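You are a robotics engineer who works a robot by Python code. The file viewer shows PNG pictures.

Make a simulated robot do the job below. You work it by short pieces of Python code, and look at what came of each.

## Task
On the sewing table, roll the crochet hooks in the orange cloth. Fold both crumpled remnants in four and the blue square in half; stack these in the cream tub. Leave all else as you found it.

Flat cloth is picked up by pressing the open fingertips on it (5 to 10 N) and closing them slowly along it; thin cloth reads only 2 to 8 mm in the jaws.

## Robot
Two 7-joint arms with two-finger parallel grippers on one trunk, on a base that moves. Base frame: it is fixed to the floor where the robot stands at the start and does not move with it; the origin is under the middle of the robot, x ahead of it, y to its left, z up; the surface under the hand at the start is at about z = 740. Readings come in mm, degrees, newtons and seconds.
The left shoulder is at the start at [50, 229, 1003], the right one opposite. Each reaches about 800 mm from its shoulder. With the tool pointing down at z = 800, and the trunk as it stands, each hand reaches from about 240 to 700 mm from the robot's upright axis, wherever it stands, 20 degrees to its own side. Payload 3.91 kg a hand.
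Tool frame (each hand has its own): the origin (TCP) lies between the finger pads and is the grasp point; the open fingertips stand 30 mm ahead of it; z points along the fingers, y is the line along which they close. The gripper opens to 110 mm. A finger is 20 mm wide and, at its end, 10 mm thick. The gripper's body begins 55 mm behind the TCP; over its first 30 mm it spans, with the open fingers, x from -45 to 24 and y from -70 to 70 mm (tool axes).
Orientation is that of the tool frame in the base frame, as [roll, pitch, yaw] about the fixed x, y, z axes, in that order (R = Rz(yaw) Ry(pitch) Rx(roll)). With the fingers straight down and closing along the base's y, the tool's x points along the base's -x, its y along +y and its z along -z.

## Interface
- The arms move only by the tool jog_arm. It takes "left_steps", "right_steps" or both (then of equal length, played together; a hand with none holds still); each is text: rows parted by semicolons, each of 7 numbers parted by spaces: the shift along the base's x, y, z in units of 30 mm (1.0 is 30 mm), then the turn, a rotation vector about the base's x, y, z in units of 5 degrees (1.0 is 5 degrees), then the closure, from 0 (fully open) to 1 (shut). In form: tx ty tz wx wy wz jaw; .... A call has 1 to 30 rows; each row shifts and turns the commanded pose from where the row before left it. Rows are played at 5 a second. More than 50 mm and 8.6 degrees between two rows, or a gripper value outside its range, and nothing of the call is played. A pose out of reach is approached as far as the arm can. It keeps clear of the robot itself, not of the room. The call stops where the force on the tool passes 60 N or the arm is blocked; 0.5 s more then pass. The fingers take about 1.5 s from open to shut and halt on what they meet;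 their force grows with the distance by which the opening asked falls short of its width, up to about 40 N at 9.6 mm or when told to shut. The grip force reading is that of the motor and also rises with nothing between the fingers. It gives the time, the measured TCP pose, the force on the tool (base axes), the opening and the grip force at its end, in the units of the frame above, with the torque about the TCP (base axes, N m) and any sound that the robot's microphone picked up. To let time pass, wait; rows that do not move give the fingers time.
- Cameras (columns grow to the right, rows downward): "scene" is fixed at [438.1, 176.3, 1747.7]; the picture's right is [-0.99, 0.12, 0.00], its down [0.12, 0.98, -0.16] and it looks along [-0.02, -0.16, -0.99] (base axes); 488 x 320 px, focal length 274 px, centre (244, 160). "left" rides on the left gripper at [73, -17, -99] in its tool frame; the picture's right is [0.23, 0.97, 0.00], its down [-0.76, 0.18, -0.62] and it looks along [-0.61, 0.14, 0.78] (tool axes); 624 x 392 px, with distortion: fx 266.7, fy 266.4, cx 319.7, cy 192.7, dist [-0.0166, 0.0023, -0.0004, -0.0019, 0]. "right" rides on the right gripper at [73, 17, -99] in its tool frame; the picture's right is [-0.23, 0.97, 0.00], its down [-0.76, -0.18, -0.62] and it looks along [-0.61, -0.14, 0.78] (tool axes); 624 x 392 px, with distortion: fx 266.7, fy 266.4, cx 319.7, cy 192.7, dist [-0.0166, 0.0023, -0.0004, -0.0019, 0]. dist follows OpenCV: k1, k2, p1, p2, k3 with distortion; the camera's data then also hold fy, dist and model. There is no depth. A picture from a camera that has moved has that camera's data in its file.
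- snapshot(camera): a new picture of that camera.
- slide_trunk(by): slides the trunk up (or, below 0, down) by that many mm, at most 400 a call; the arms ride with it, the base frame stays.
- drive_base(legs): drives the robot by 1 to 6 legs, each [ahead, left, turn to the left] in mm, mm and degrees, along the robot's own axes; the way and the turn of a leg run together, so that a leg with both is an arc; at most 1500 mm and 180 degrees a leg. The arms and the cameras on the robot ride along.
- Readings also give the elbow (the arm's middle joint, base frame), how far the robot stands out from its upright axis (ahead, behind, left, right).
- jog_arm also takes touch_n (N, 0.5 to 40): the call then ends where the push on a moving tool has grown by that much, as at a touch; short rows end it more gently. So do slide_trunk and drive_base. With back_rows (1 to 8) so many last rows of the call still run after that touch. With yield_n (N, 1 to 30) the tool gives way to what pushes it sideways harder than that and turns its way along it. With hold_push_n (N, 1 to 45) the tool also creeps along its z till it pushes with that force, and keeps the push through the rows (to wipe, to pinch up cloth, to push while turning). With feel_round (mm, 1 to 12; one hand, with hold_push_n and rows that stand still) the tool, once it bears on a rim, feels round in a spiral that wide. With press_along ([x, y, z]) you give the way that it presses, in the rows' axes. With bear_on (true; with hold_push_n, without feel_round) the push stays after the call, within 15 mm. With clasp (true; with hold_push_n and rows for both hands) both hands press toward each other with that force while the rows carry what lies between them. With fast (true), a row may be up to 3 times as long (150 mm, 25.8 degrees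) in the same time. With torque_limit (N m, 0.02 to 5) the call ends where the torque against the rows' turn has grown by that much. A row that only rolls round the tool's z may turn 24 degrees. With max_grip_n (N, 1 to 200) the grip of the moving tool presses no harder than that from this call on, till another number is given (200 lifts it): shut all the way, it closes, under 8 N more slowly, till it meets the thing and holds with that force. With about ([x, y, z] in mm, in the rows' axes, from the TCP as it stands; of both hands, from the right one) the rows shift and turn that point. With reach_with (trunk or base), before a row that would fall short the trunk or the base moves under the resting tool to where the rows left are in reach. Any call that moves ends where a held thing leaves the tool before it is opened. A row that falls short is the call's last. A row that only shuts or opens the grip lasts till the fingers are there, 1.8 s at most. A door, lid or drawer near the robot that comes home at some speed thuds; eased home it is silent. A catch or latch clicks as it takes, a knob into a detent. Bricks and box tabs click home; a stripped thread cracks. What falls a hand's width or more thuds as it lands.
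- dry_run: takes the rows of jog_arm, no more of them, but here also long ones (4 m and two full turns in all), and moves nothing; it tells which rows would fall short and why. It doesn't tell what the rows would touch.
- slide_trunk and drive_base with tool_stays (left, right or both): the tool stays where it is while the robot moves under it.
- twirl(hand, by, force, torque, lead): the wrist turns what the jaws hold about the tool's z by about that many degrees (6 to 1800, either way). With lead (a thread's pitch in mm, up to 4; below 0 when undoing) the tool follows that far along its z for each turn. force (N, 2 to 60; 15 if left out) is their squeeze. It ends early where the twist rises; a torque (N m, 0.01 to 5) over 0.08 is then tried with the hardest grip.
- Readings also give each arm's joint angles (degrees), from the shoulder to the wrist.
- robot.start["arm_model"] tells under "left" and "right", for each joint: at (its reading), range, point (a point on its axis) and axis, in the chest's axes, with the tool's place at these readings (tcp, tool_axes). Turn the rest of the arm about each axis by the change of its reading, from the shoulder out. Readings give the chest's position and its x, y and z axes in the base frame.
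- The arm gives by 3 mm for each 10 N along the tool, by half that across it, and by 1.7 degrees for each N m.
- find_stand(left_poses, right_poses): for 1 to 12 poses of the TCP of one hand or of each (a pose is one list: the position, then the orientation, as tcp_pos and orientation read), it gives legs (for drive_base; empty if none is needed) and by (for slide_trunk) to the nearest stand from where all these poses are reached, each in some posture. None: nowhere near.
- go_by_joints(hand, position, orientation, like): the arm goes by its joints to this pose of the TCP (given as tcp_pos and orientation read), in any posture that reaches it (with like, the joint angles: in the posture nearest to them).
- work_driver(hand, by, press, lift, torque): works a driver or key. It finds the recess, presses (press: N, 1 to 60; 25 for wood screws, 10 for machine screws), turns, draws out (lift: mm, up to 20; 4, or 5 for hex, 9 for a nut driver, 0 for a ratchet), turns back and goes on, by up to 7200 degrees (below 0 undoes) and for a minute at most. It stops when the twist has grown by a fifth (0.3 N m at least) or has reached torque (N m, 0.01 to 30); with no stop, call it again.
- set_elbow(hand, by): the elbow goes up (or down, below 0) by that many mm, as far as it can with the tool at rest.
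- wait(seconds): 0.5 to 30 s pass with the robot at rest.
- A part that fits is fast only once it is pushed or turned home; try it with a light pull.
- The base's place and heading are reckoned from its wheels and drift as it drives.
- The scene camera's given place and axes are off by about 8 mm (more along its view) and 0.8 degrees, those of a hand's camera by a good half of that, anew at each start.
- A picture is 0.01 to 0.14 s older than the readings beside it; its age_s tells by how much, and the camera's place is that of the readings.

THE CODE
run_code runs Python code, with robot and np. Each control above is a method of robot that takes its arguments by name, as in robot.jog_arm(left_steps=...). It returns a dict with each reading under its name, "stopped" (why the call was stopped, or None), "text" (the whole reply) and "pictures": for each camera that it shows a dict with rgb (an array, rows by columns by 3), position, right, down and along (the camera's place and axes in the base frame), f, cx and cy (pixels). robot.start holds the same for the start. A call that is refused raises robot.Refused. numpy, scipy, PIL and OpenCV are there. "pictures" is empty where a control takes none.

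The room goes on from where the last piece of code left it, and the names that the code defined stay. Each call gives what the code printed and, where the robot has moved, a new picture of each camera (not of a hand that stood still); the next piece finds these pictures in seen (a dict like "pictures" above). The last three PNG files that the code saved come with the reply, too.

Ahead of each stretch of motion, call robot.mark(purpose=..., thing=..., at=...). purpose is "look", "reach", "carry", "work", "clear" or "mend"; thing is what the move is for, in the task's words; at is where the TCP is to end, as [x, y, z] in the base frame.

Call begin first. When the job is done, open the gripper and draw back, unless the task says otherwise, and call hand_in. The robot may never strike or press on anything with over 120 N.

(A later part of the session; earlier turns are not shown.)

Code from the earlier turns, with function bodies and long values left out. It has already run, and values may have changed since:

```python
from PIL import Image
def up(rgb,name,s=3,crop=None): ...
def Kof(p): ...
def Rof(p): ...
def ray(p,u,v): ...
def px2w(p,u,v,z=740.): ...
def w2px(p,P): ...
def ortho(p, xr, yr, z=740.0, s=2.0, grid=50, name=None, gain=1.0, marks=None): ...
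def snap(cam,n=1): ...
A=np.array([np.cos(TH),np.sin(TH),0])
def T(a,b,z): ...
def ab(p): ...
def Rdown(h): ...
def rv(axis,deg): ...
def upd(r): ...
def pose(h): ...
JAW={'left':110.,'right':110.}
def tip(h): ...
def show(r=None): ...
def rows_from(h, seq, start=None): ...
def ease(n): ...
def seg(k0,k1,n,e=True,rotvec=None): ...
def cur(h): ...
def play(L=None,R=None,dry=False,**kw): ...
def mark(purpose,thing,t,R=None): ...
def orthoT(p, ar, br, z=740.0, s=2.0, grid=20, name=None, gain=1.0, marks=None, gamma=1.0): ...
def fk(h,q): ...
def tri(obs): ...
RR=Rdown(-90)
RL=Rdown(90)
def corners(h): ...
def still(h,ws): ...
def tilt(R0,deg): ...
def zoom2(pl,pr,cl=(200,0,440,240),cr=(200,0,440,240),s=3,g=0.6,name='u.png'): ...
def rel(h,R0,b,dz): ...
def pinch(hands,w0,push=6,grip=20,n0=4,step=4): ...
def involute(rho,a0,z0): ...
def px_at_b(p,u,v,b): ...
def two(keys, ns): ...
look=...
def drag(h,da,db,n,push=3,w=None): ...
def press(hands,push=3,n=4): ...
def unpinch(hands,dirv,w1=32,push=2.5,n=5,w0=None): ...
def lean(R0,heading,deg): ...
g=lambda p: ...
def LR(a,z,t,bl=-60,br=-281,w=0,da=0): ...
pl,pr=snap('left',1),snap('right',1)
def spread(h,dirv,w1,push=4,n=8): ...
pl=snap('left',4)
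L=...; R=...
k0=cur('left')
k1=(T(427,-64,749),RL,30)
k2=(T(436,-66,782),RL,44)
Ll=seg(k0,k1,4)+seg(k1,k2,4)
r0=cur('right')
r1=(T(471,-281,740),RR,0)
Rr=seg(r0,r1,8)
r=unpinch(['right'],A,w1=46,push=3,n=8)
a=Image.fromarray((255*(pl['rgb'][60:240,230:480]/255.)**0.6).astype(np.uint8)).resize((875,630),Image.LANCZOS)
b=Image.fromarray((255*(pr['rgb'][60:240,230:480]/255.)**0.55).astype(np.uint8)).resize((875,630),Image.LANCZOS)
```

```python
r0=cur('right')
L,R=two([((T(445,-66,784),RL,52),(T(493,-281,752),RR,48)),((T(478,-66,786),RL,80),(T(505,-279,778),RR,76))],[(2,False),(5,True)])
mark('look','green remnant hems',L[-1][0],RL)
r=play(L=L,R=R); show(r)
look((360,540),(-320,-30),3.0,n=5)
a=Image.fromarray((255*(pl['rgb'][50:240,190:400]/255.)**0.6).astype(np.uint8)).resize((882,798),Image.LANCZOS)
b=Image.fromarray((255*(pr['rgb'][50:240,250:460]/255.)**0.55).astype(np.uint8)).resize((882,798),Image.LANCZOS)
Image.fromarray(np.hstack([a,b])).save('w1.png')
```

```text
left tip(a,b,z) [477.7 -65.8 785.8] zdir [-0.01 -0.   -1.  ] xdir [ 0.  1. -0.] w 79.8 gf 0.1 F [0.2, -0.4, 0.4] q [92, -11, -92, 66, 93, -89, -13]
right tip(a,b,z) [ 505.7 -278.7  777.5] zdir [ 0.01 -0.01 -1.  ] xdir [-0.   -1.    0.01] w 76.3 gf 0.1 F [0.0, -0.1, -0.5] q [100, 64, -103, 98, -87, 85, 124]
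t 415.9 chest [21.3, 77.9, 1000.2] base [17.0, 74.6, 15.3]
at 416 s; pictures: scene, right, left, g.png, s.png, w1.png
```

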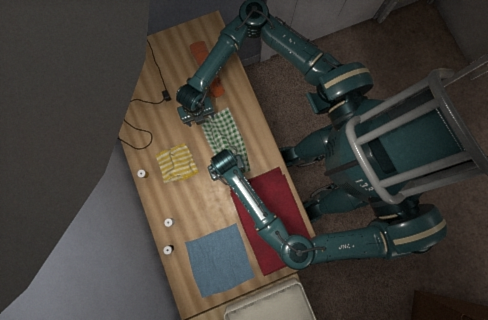

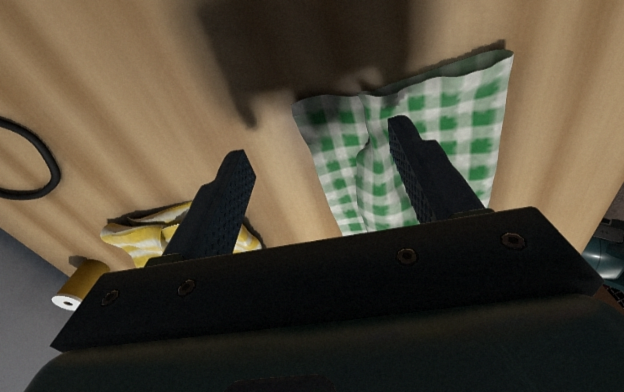

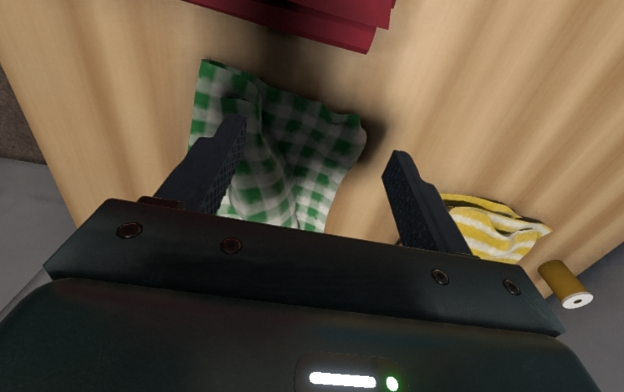

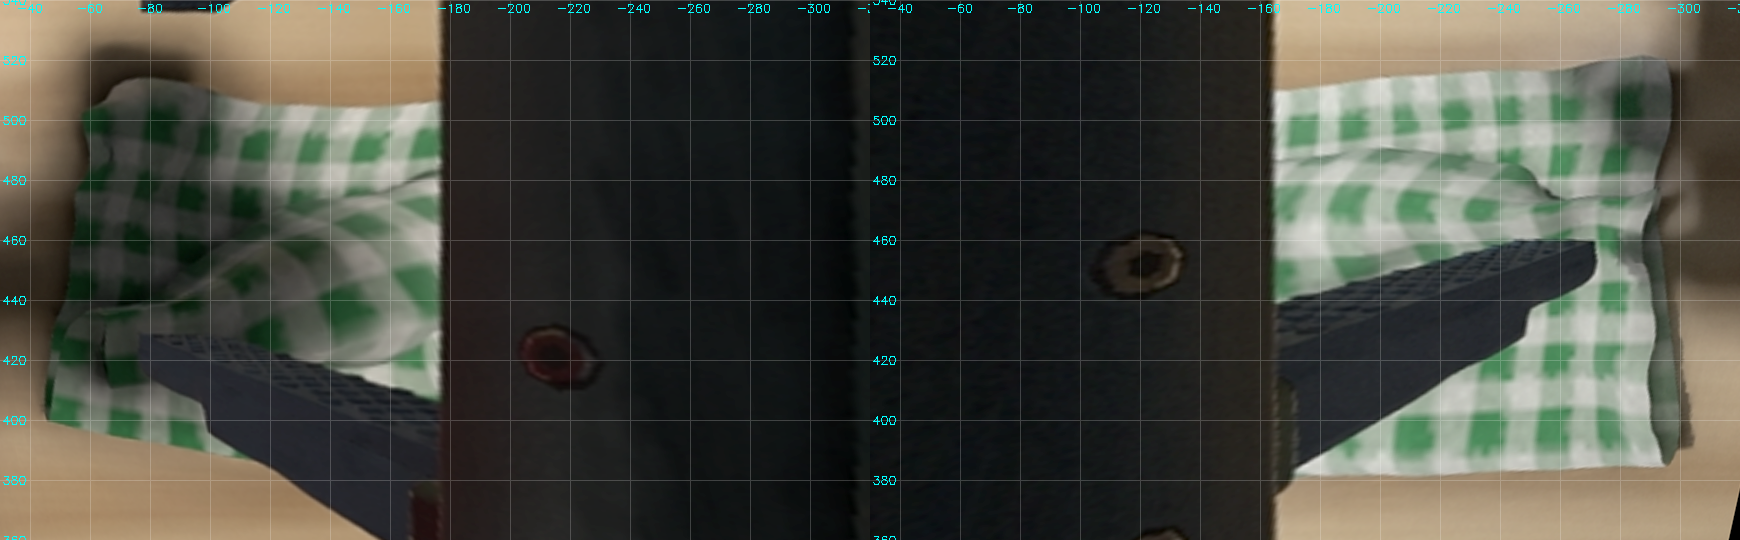

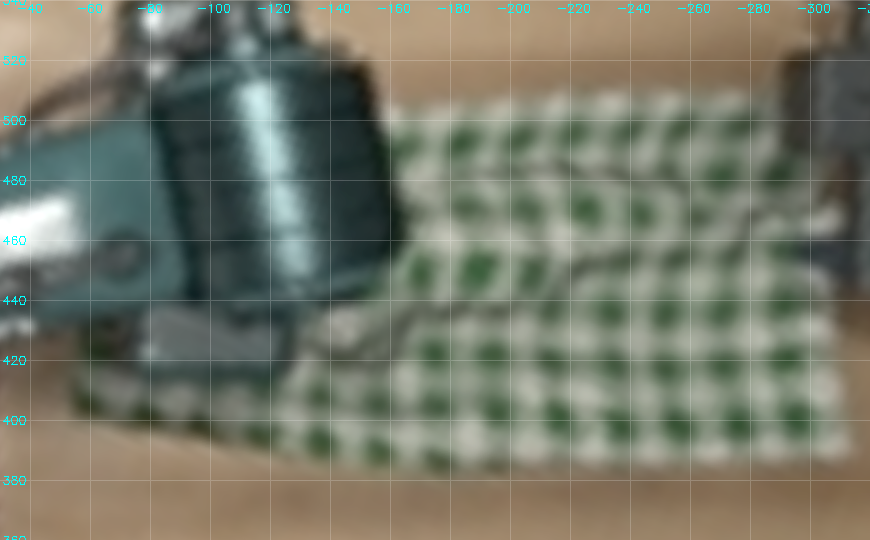

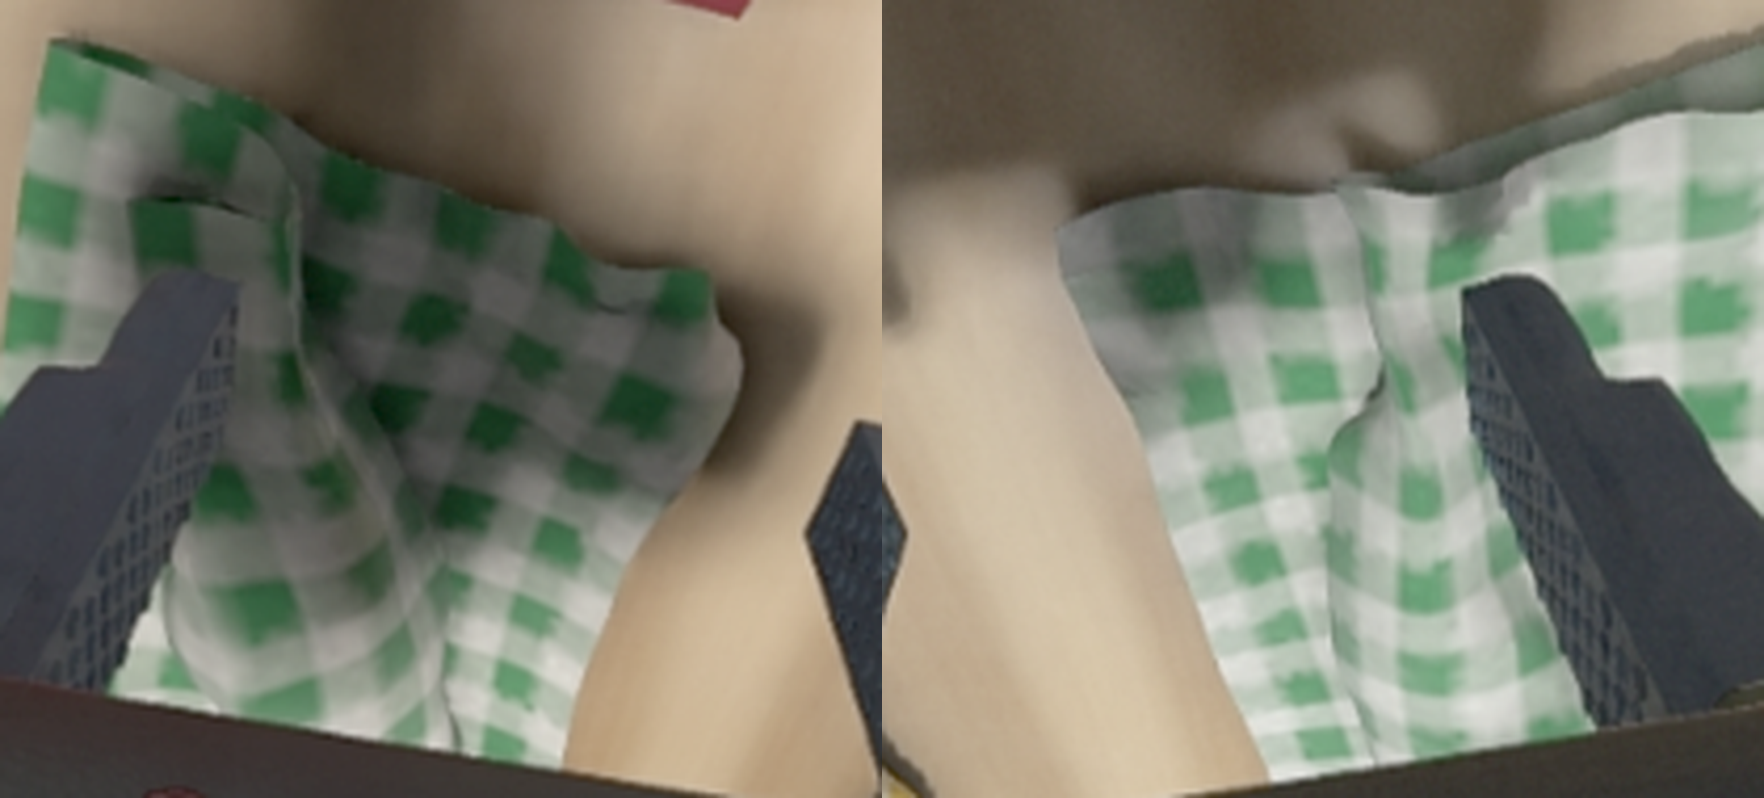

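```python
def spread2(targets,dirs,push=3,n=8,keep=0.5):
    a={}
    for h,w1 in targets.items():
        prev=JAW[h]; rows=[]
        for w in np.linspace(prev,w1,n+1)[1:]:
            d=np.asarray(dirs[h])*(w-prev)*keep/30; prev=w
            rows.append('%.4f %.4f 0 0 0 0 %.4f'%(d[0],d[1],1-w/110))
        a[h+'_steps']='; '.join(rows); JAW[h]=w1
    return upd(robot.jog_arm(**a,hold_push_n=push))
L,R=two([((T(434,-118,768),RL,42),(T(457,-238,762),RR,47)),((T(426,-118,742.5),RL,42),(T(449,-238,740),RR,47))],[(6,True),(4,False)])
r=play(L=L,R=R,dry=True)
if 'every row' in r['text']:
    mark('work','green remnant top edge',T(450,-118,740),RL)
    r=play(L=L,R=R)
    r=press(['left','right'],push=3.5,n=4); show(r)
    look((360,540),(-320,-30),3.0,n=3)
```

```text
every row is in reach
left tip(a,b,z) [ 426.  -117.9  740.4] zdir [ 0.01  0.   -1.  ] xdir [-0.  1.  0.] w 41.8 gf 0.6 F [0.4, -0.2, 2.8] q [89, -20, -96, 65, 91, -85, -6]
right tip(a,b,z) [ 448.9 -238.4  737.7] zdir [-0.    0.01 -1.  ] xdir [-0.   -1.   -0.01] w 47.3 gf 0.0 F [-0.7, -0.7, 4.2] q [96, 68, -105, 113, -91, 80, 136]
t 419.4 chest [20.8, 77.9, 997.2] base [17.0, 74.5, 15.3]
at 419 s; pictures: scene, right, left, g.png, s.png
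```

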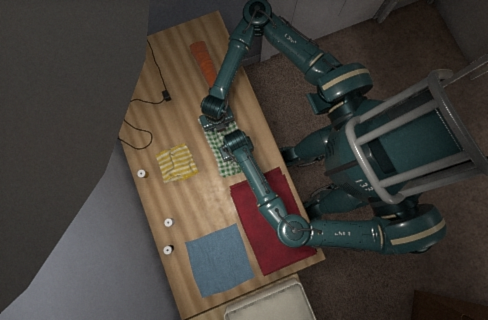

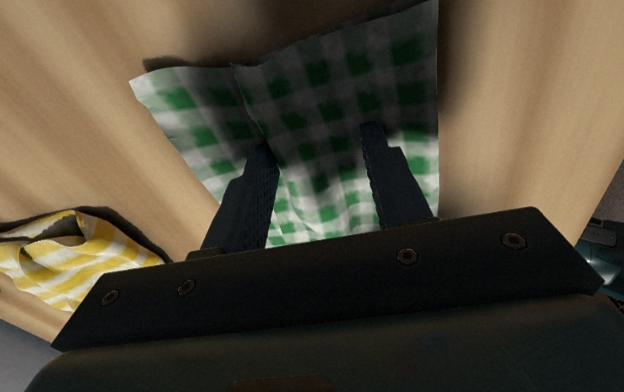

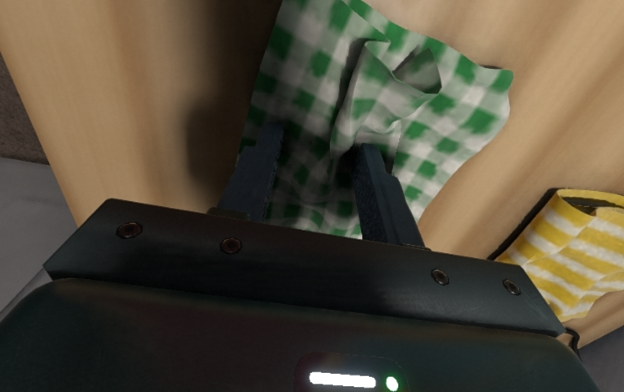

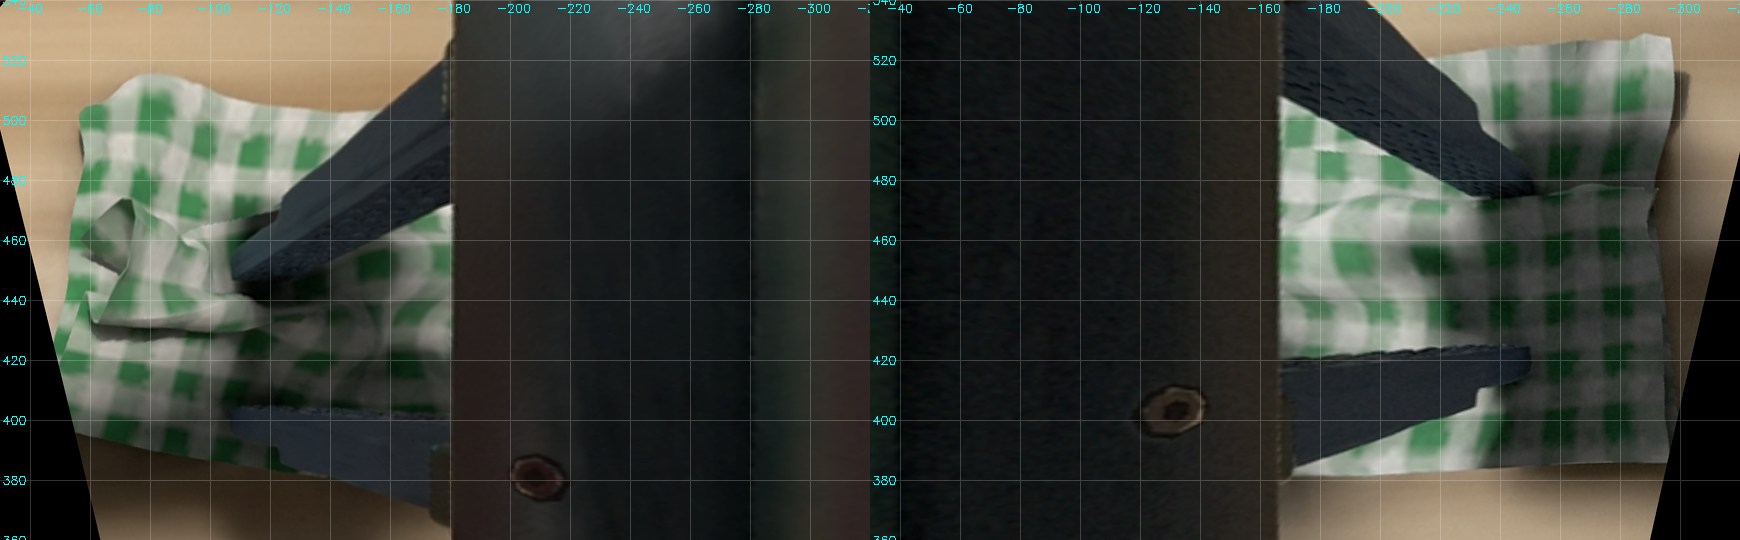

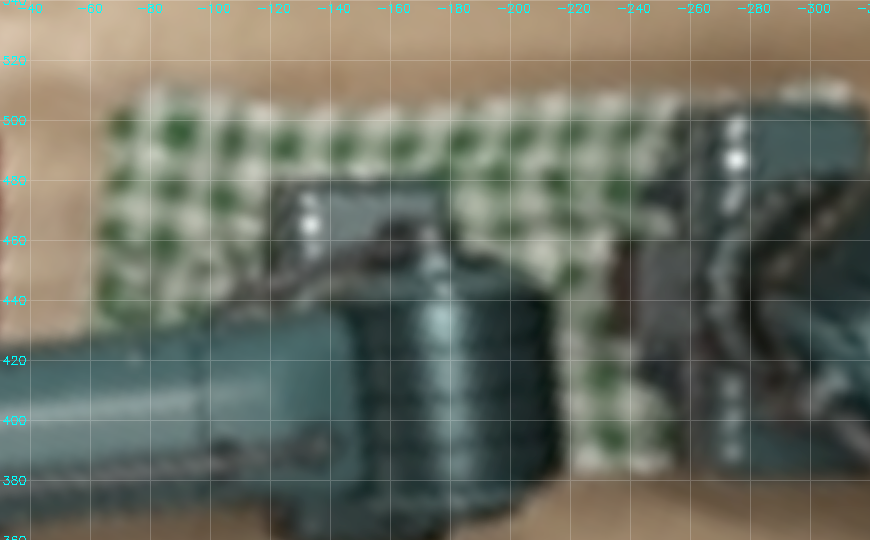

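```python
r=spread2({'left':86,'right':73},{'left':A,'right':A},push=3.5,n=9); show(r)
look((360,540),(-320,-30),3.0,n=4)
a=Image.fromarray((255*(pl['rgb'][0:200,250:480]/255.)**0.6).astype(np.uint8)).resize((874,760),Image.LANCZOS)
b=Image.fromarray((255*(pr['rgb'][0:200,140:370]/255.)**0.5).astype(np.uint8)).resize((874,760),Image.LANCZOS)
Image.fromarray(np.hstack([a,b])).save('w1.png')
```

```text
left tip(a,b,z) [ 448.3 -118.6  740. ] zdir [-0.  0. -1.] xdir [-0.01  1.    0.  ] w 86.1 gf 0.0 F [-0.6, -0.8, 2.6] q [88, -21, -95, 58, 91, -85, -11]
right tip(a,b,z) [ 462.7 -238.   737.7] zdir [-0.  0. -1.] xdir [-0. -1. -0.] w 72.8 gf 0.1 F [-1.3, 0.2, 3.9] q [96, 66, -104, 110, -91, 81, 135]
t 421.7 chest [20.8, 77.9, 997.1] base [17.0, 74.5, 15.3]
at 422 s; pictures: scene, right, left, g.png, s.png, w1.png
```

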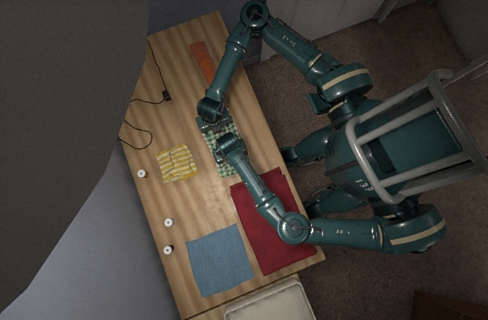

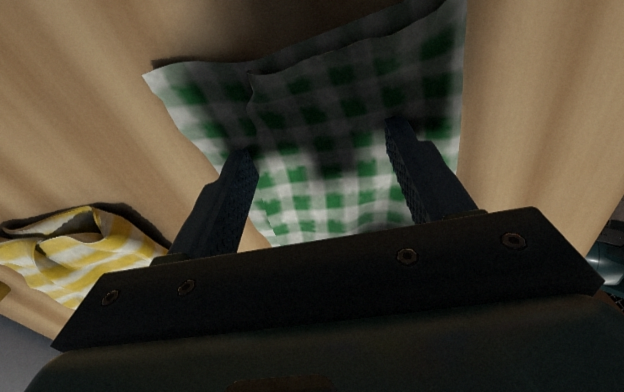

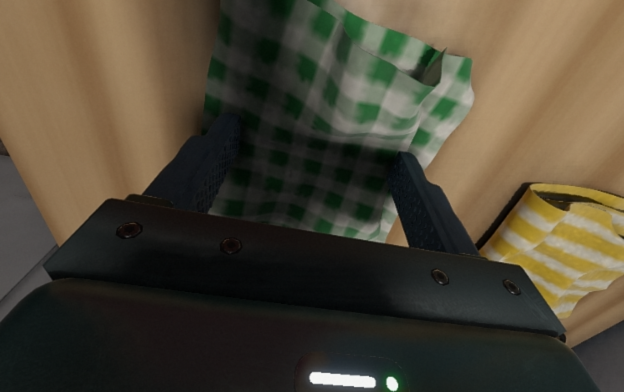

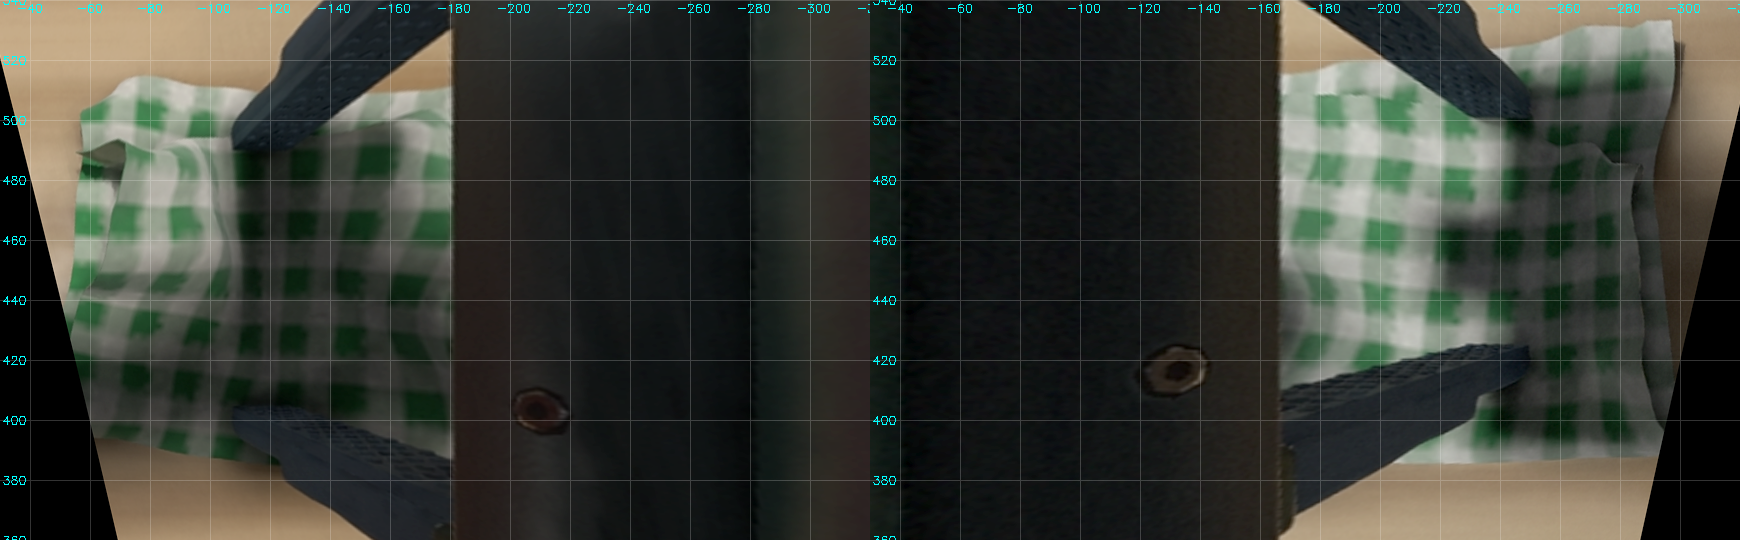

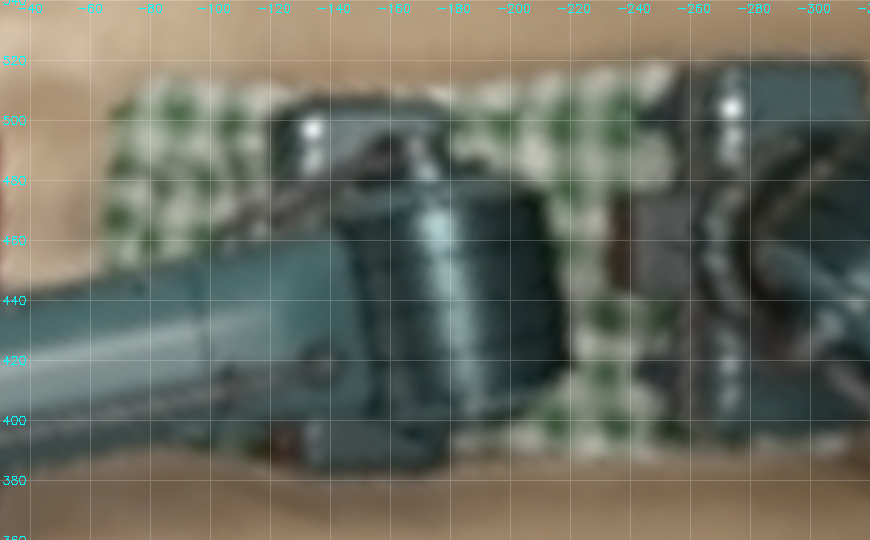

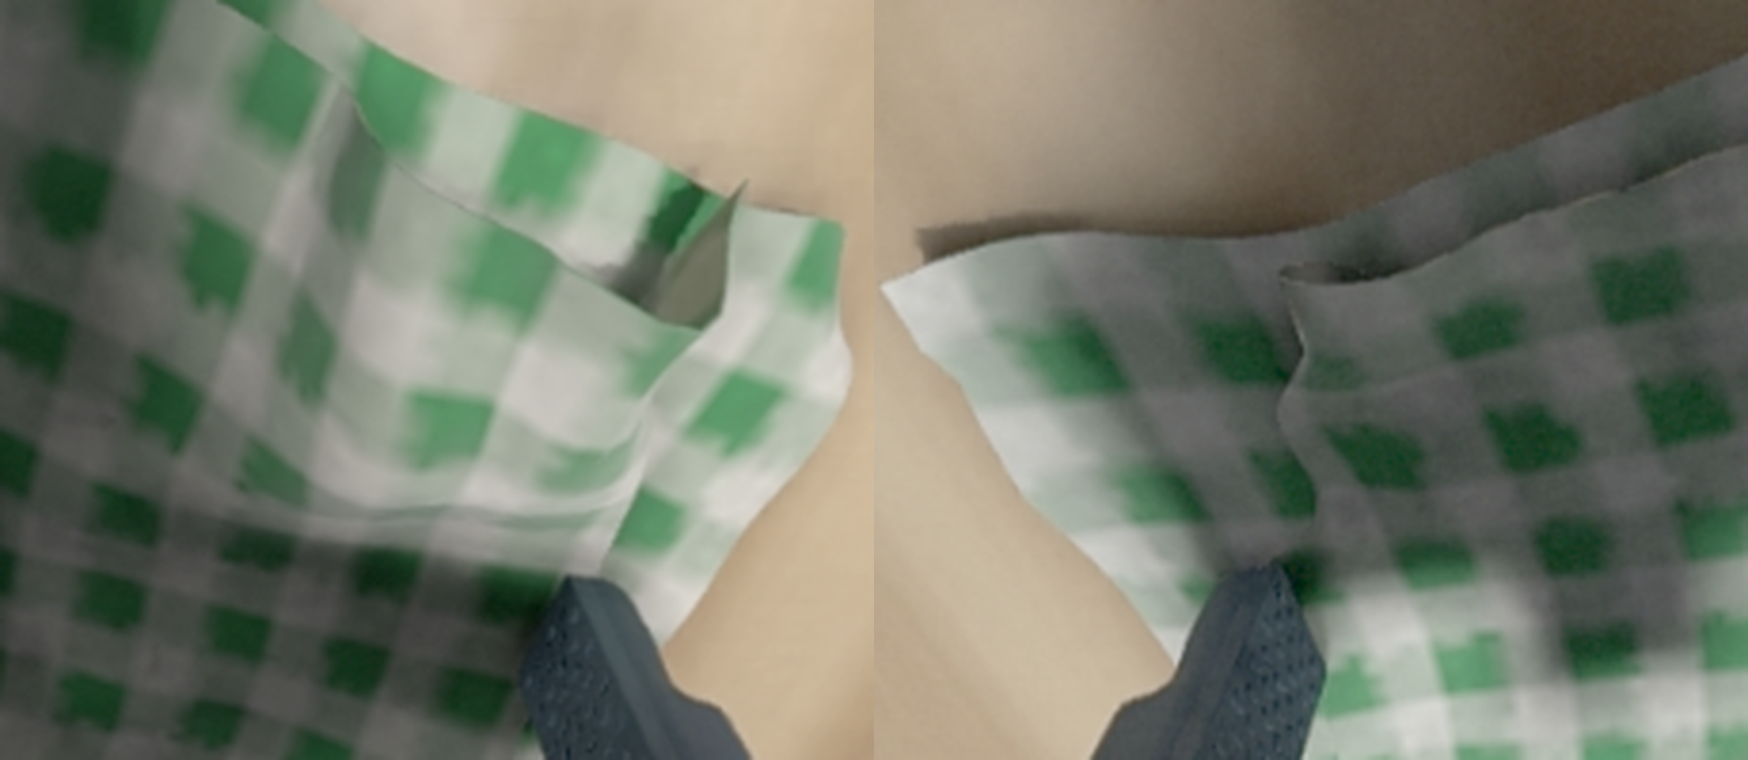

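```python
l0,r0=cur('left'),cur('right')
L,R=two([((T(450,-117,755),RL,84),(T(463,-239,748),RR,68)),
         ((T(468,-80,768),RL,56),(T(463,-242,748),RR,56)),
         ((T(464,-67,752),RL,46),(T(463,-243,744),RR,52)),
         ((T(455,-67,749),RL,46),(T(463,-243,742),RR,52)),
         ((T(443,-67,742),RL,46),(T(463,-243,739.5),RR,52))],[(2,False),(4,False),(3,False),(2,False),(3,False)])
r=play(L=L,R=R,dry=True)
if 'every row' in r['text']:
    mark('work','green remnant top corners',T(443,-67,740),RL)
    r=play(L=L,R=R)
    r=press(['left','right'],push=3,n=3); show(r)
    look((360,540),(-320,-30),3.0,n=4)
    a=Image.fromarray((255*(pl['rgb'][40:240,250:480]/255.)**0.6).astype(np.uint8)).resize((874,760),Image.LANCZOS)
    b=Image.fromarray((255*(pr['rgb'][0:200,140:370]/255.)**0.5).astype(np.uint8)).resize((874,760),Image.LANCZOS)
    Image.fromarray(np.hstack([a,b])).save('w1.png')
```

```text
every row is in reach
left tip(a,b,z) [443.2 -66.8 740.3] zdir [ 0.01 -0.   -1.  ] xdir [0. 1. 0.] w 46.1 gf 0.0 F [0.6, -0.3, 2.5] q [89, -10, -96, 75, 90, -84, -6]
right tip(a,b,z) [ 462.3 -243.3  737.6] zdir [ 0.  0. -1.] xdir [-0. -1. -0.] w 51.6 gf 0.1 F [-0.1, -0.3, 4.1] q [95, 66, -104, 110, -91, 80, 134]
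t 425.7 chest [21.0, 77.9, 998.8] base [17.0, 74.5, 15.3]
at 426 s; pictures: scene, right, left, g.png, s.png, w1.png
```

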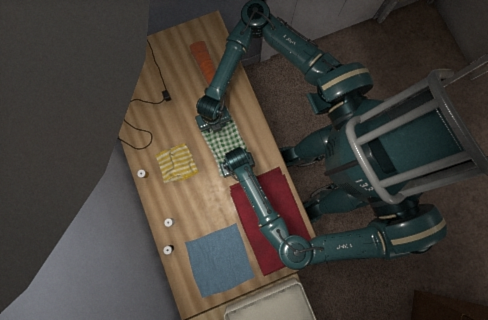

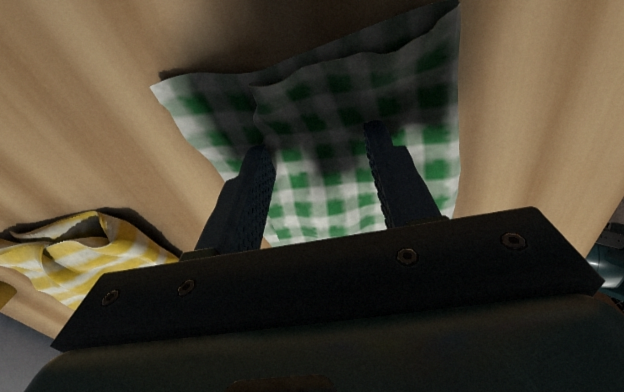

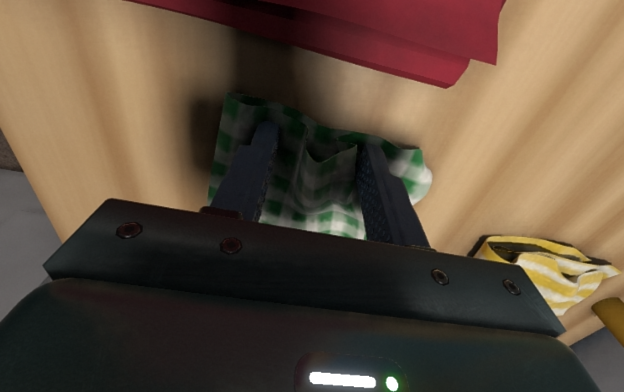

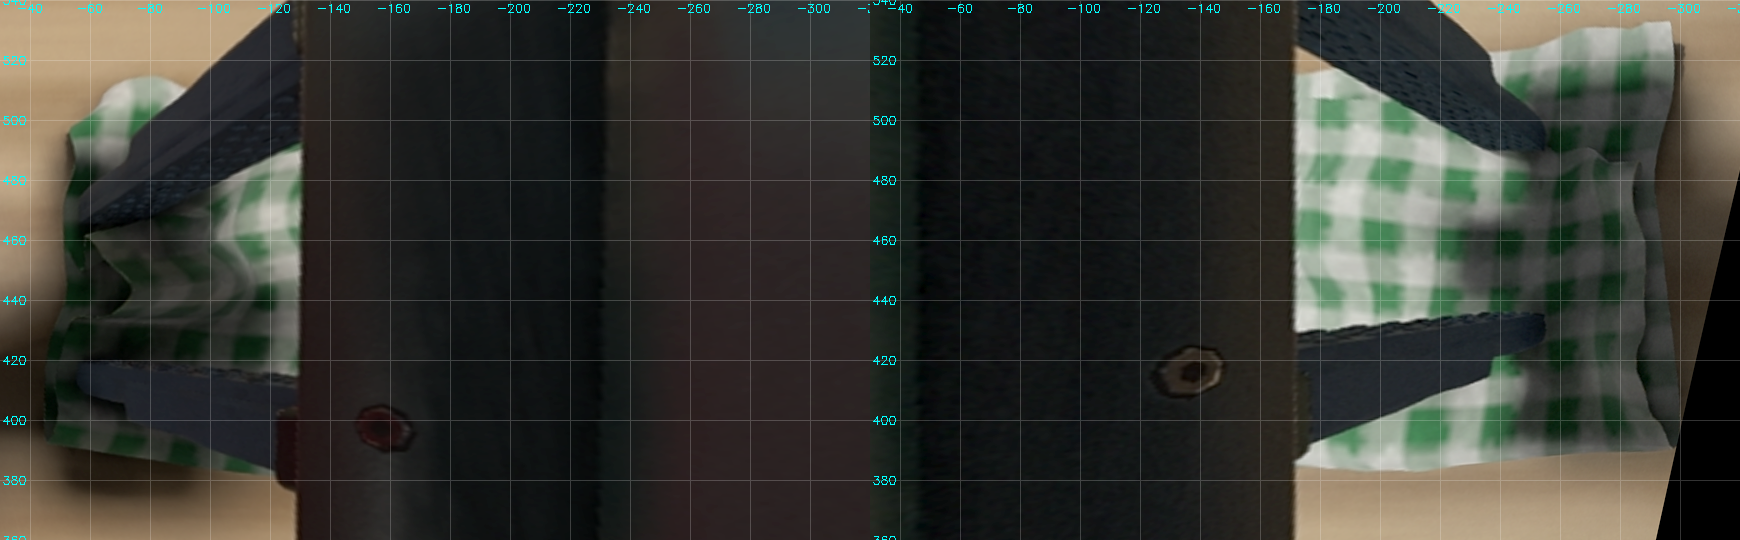

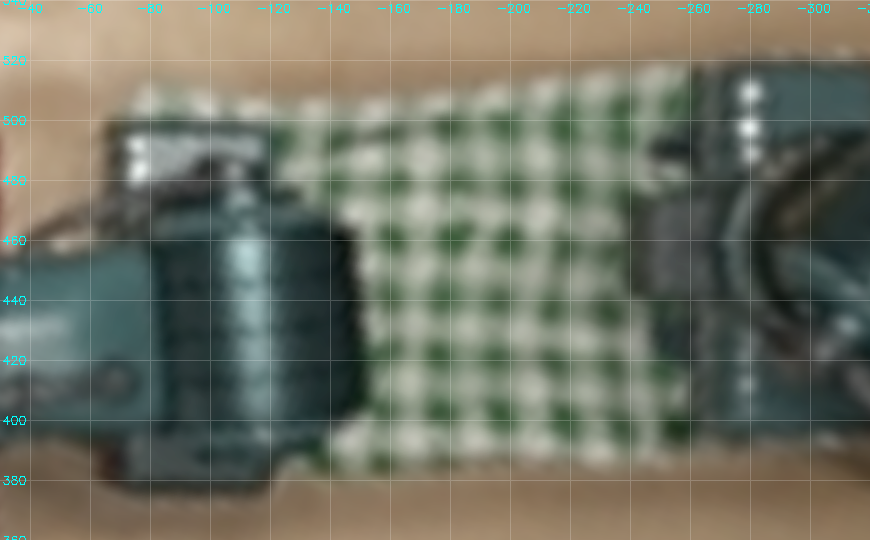

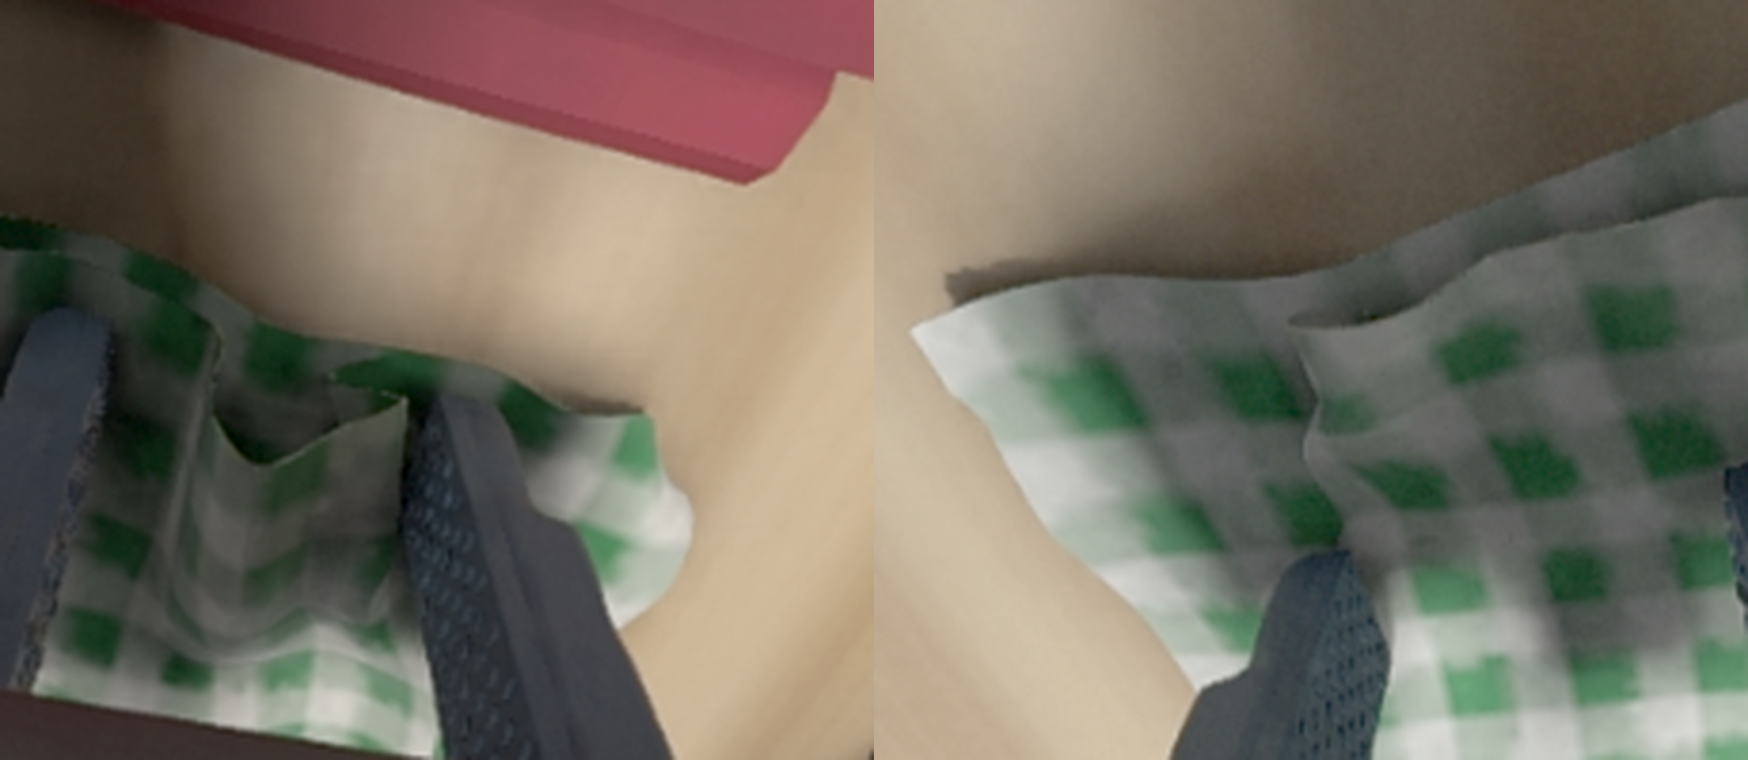

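```python
r=spread2({'right':14},{'right':A},push=3,n=8); show(r)
pr=snap('right',5)
a=orthoT(pr,(380,540),(-320,-200),z=736,s=5,gamma=0.55)
b=np.array(Image.fromarray((255*(pr['rgb'][20:220,190:420]/255.)**0.5).astype(np.uint8)).resize((920,800),Image.LANCZOS))
Image.fromarray(np.hstack([a,b])).save('w1.png')
```

```text
left tip(a,b,z) [443.2 -66.8 740.3] zdir [ 0.01 -0.   -1.  ] xdir [0. 1. 0.] w 46.1 gf 0.0 F [0.6, -0.4, 2.5] q [89, -10, -96, 75, 90, -84, -6]
right tip(a,b,z) [ 443.7 -242.8  737.8] zdir [ 0.  0. -1.] xdir [ 0. -1. -0.] w 13.9 gf 0.7 F [1.0, 0.8, 2.6] q [95, 69, -104, 115, -92, 81, 136]
t 427.8 chest [21.1, 77.9, 998.7] base [17.0, 74.6, 15.3]
at 428 s; pictures: scene, right, w1.png
```

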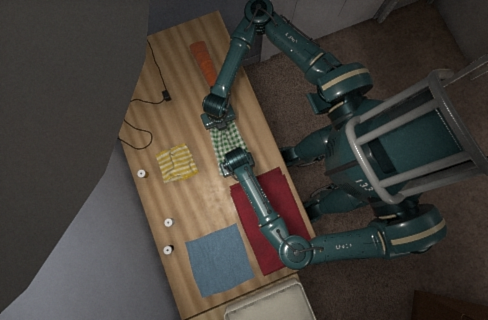

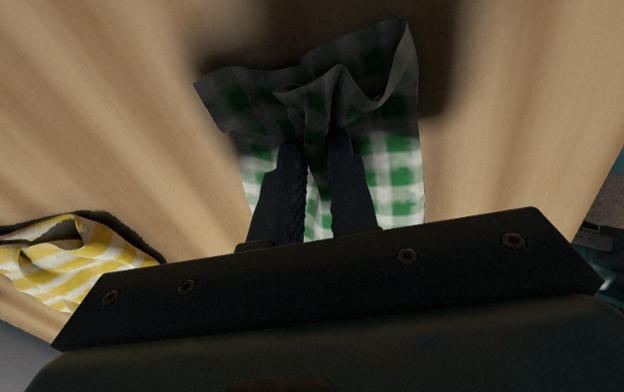

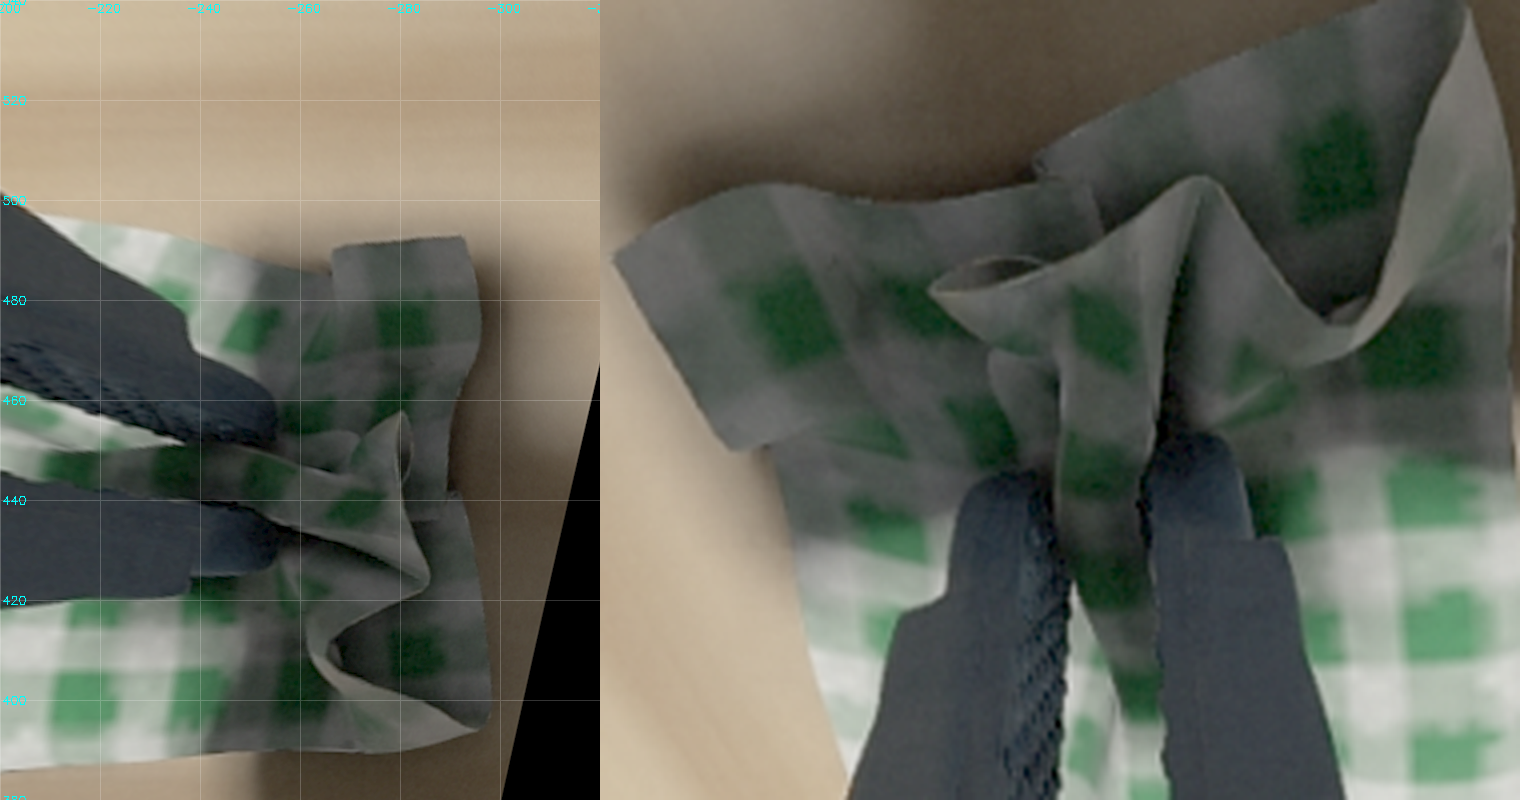

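```python
mark('mend','green remnant top edge',T(466,-243,738),RR)
r=spread2({'right':58},{'right':A},push=3,n=9); show(r)
pr=snap('right',5)
a=orthoT(pr,(380,540),(-320,-200),z=736,s=5,gamma=0.55)
b=np.array(Image.fromarray((255*(pr['rgb'][20:220,140:370]/255.)**0.5).astype(np.uint8)).resize((920,800),Image.LANCZOS))
Image.fromarray(np.hstack([a,b])).save('w1.png')
```

```text
left tip(a,b,z) [443.2 -66.8 740.3] zdir [ 0.01 -0.   -1.  ] xdir [0. 1. 0.] w 46.1 gf 0.0 F [0.8, -0.4, 2.6] q [89, -10, -96, 75, 90, -84, -6]
right tip(a,b,z) [ 464.7 -243.1  737.6] zdir [-0. -0. -1.] xdir [ 0. -1. -0.] w 57.7 gf 0.0 F [-1.1, -0.4, 2.8] q [94, 66, -103, 110, -91, 81, 134]
t 429.9 chest [21.1, 77.9, 998.7] base [17.0, 74.6, 15.3]
at 430 s; pictures: scene, right, w1.png
```

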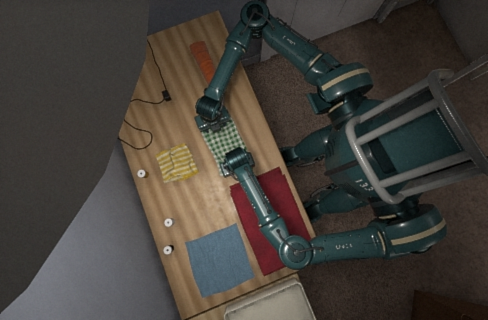

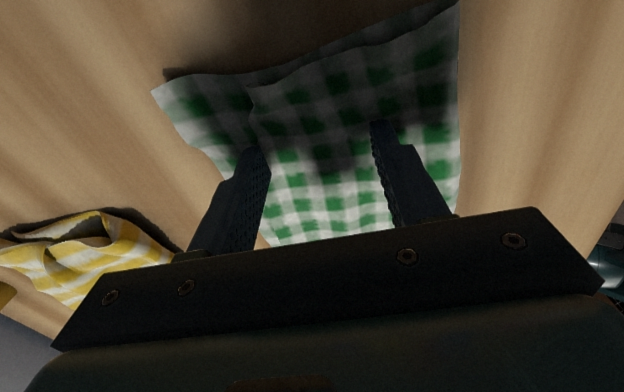

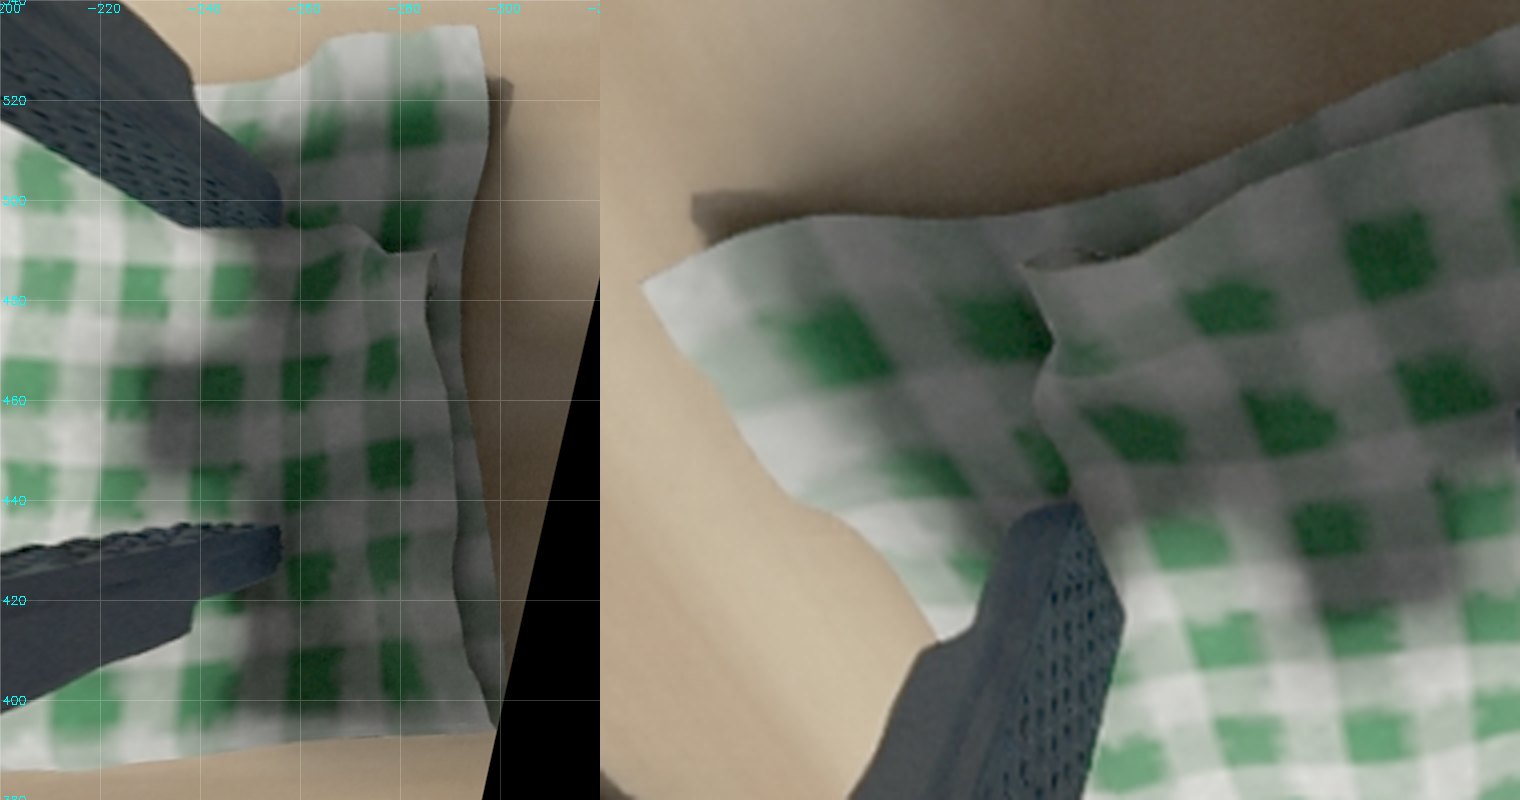

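```python
L,R=two([((T(449,-67,749),RL,56),(T(464,-245,748),RR,56)),
         ((T(456,-74,775),RL,62),(T(453,-270,752),RR,34)),
         ((T(456,-80,780),RL,62),(T(452,-272,739.5),RR,34))],[(2,False),(5,False),(3,False)])
mark('work','green remnant top layer',T(466,-272,738),RR)
r=play(L=L,R=R)
r=press(['right'],push=3.5,n=3)
r=spread2({'right':7},{'right':-A},push=3.5,n=7); show(r)
look((360,540),(-320,-30),3.0,n=4)
a=Image.fromarray((255*(pl['rgb'][40:240,230:460]/255.)**0.6).astype(np.uint8)).resize((874,760),Image.LANCZOS)
b=Image.fromarray((255*(pr['rgb'][30:230,190:420]/255.)**0.5).astype(np.uint8)).resize((874,760),Image.LANCZOS)
Image.fromarray(np.hstack([a,b])).save('w1.png')
```

```text
left tip(a,b,z) [455.9 -79.8 778.8] zdir [-0.    0.01 -1.  ] xdir [-0.01  1.    0.01] w 62.9 gf 0.1 F [0.4, -0.2, 0.2] q [92, -13, -92, 68, 92, -89, -9]
right tip(a,b,z) [ 466.9 -272.1  737.7] zdir [ 0.  0. -1.] xdir [ 0. -1.  0.] w 7.0 gf 1.5 F [-1.0, 0.0, 4.1] q [94, 69, -102, 107, -91, 81, 128]
t 435.0 chest [21.0, 78.0, 998.7] base [17.0, 74.6, 15.3]
at 435 s; pictures: scene, right, left, g.png, s.png, w1.png
```

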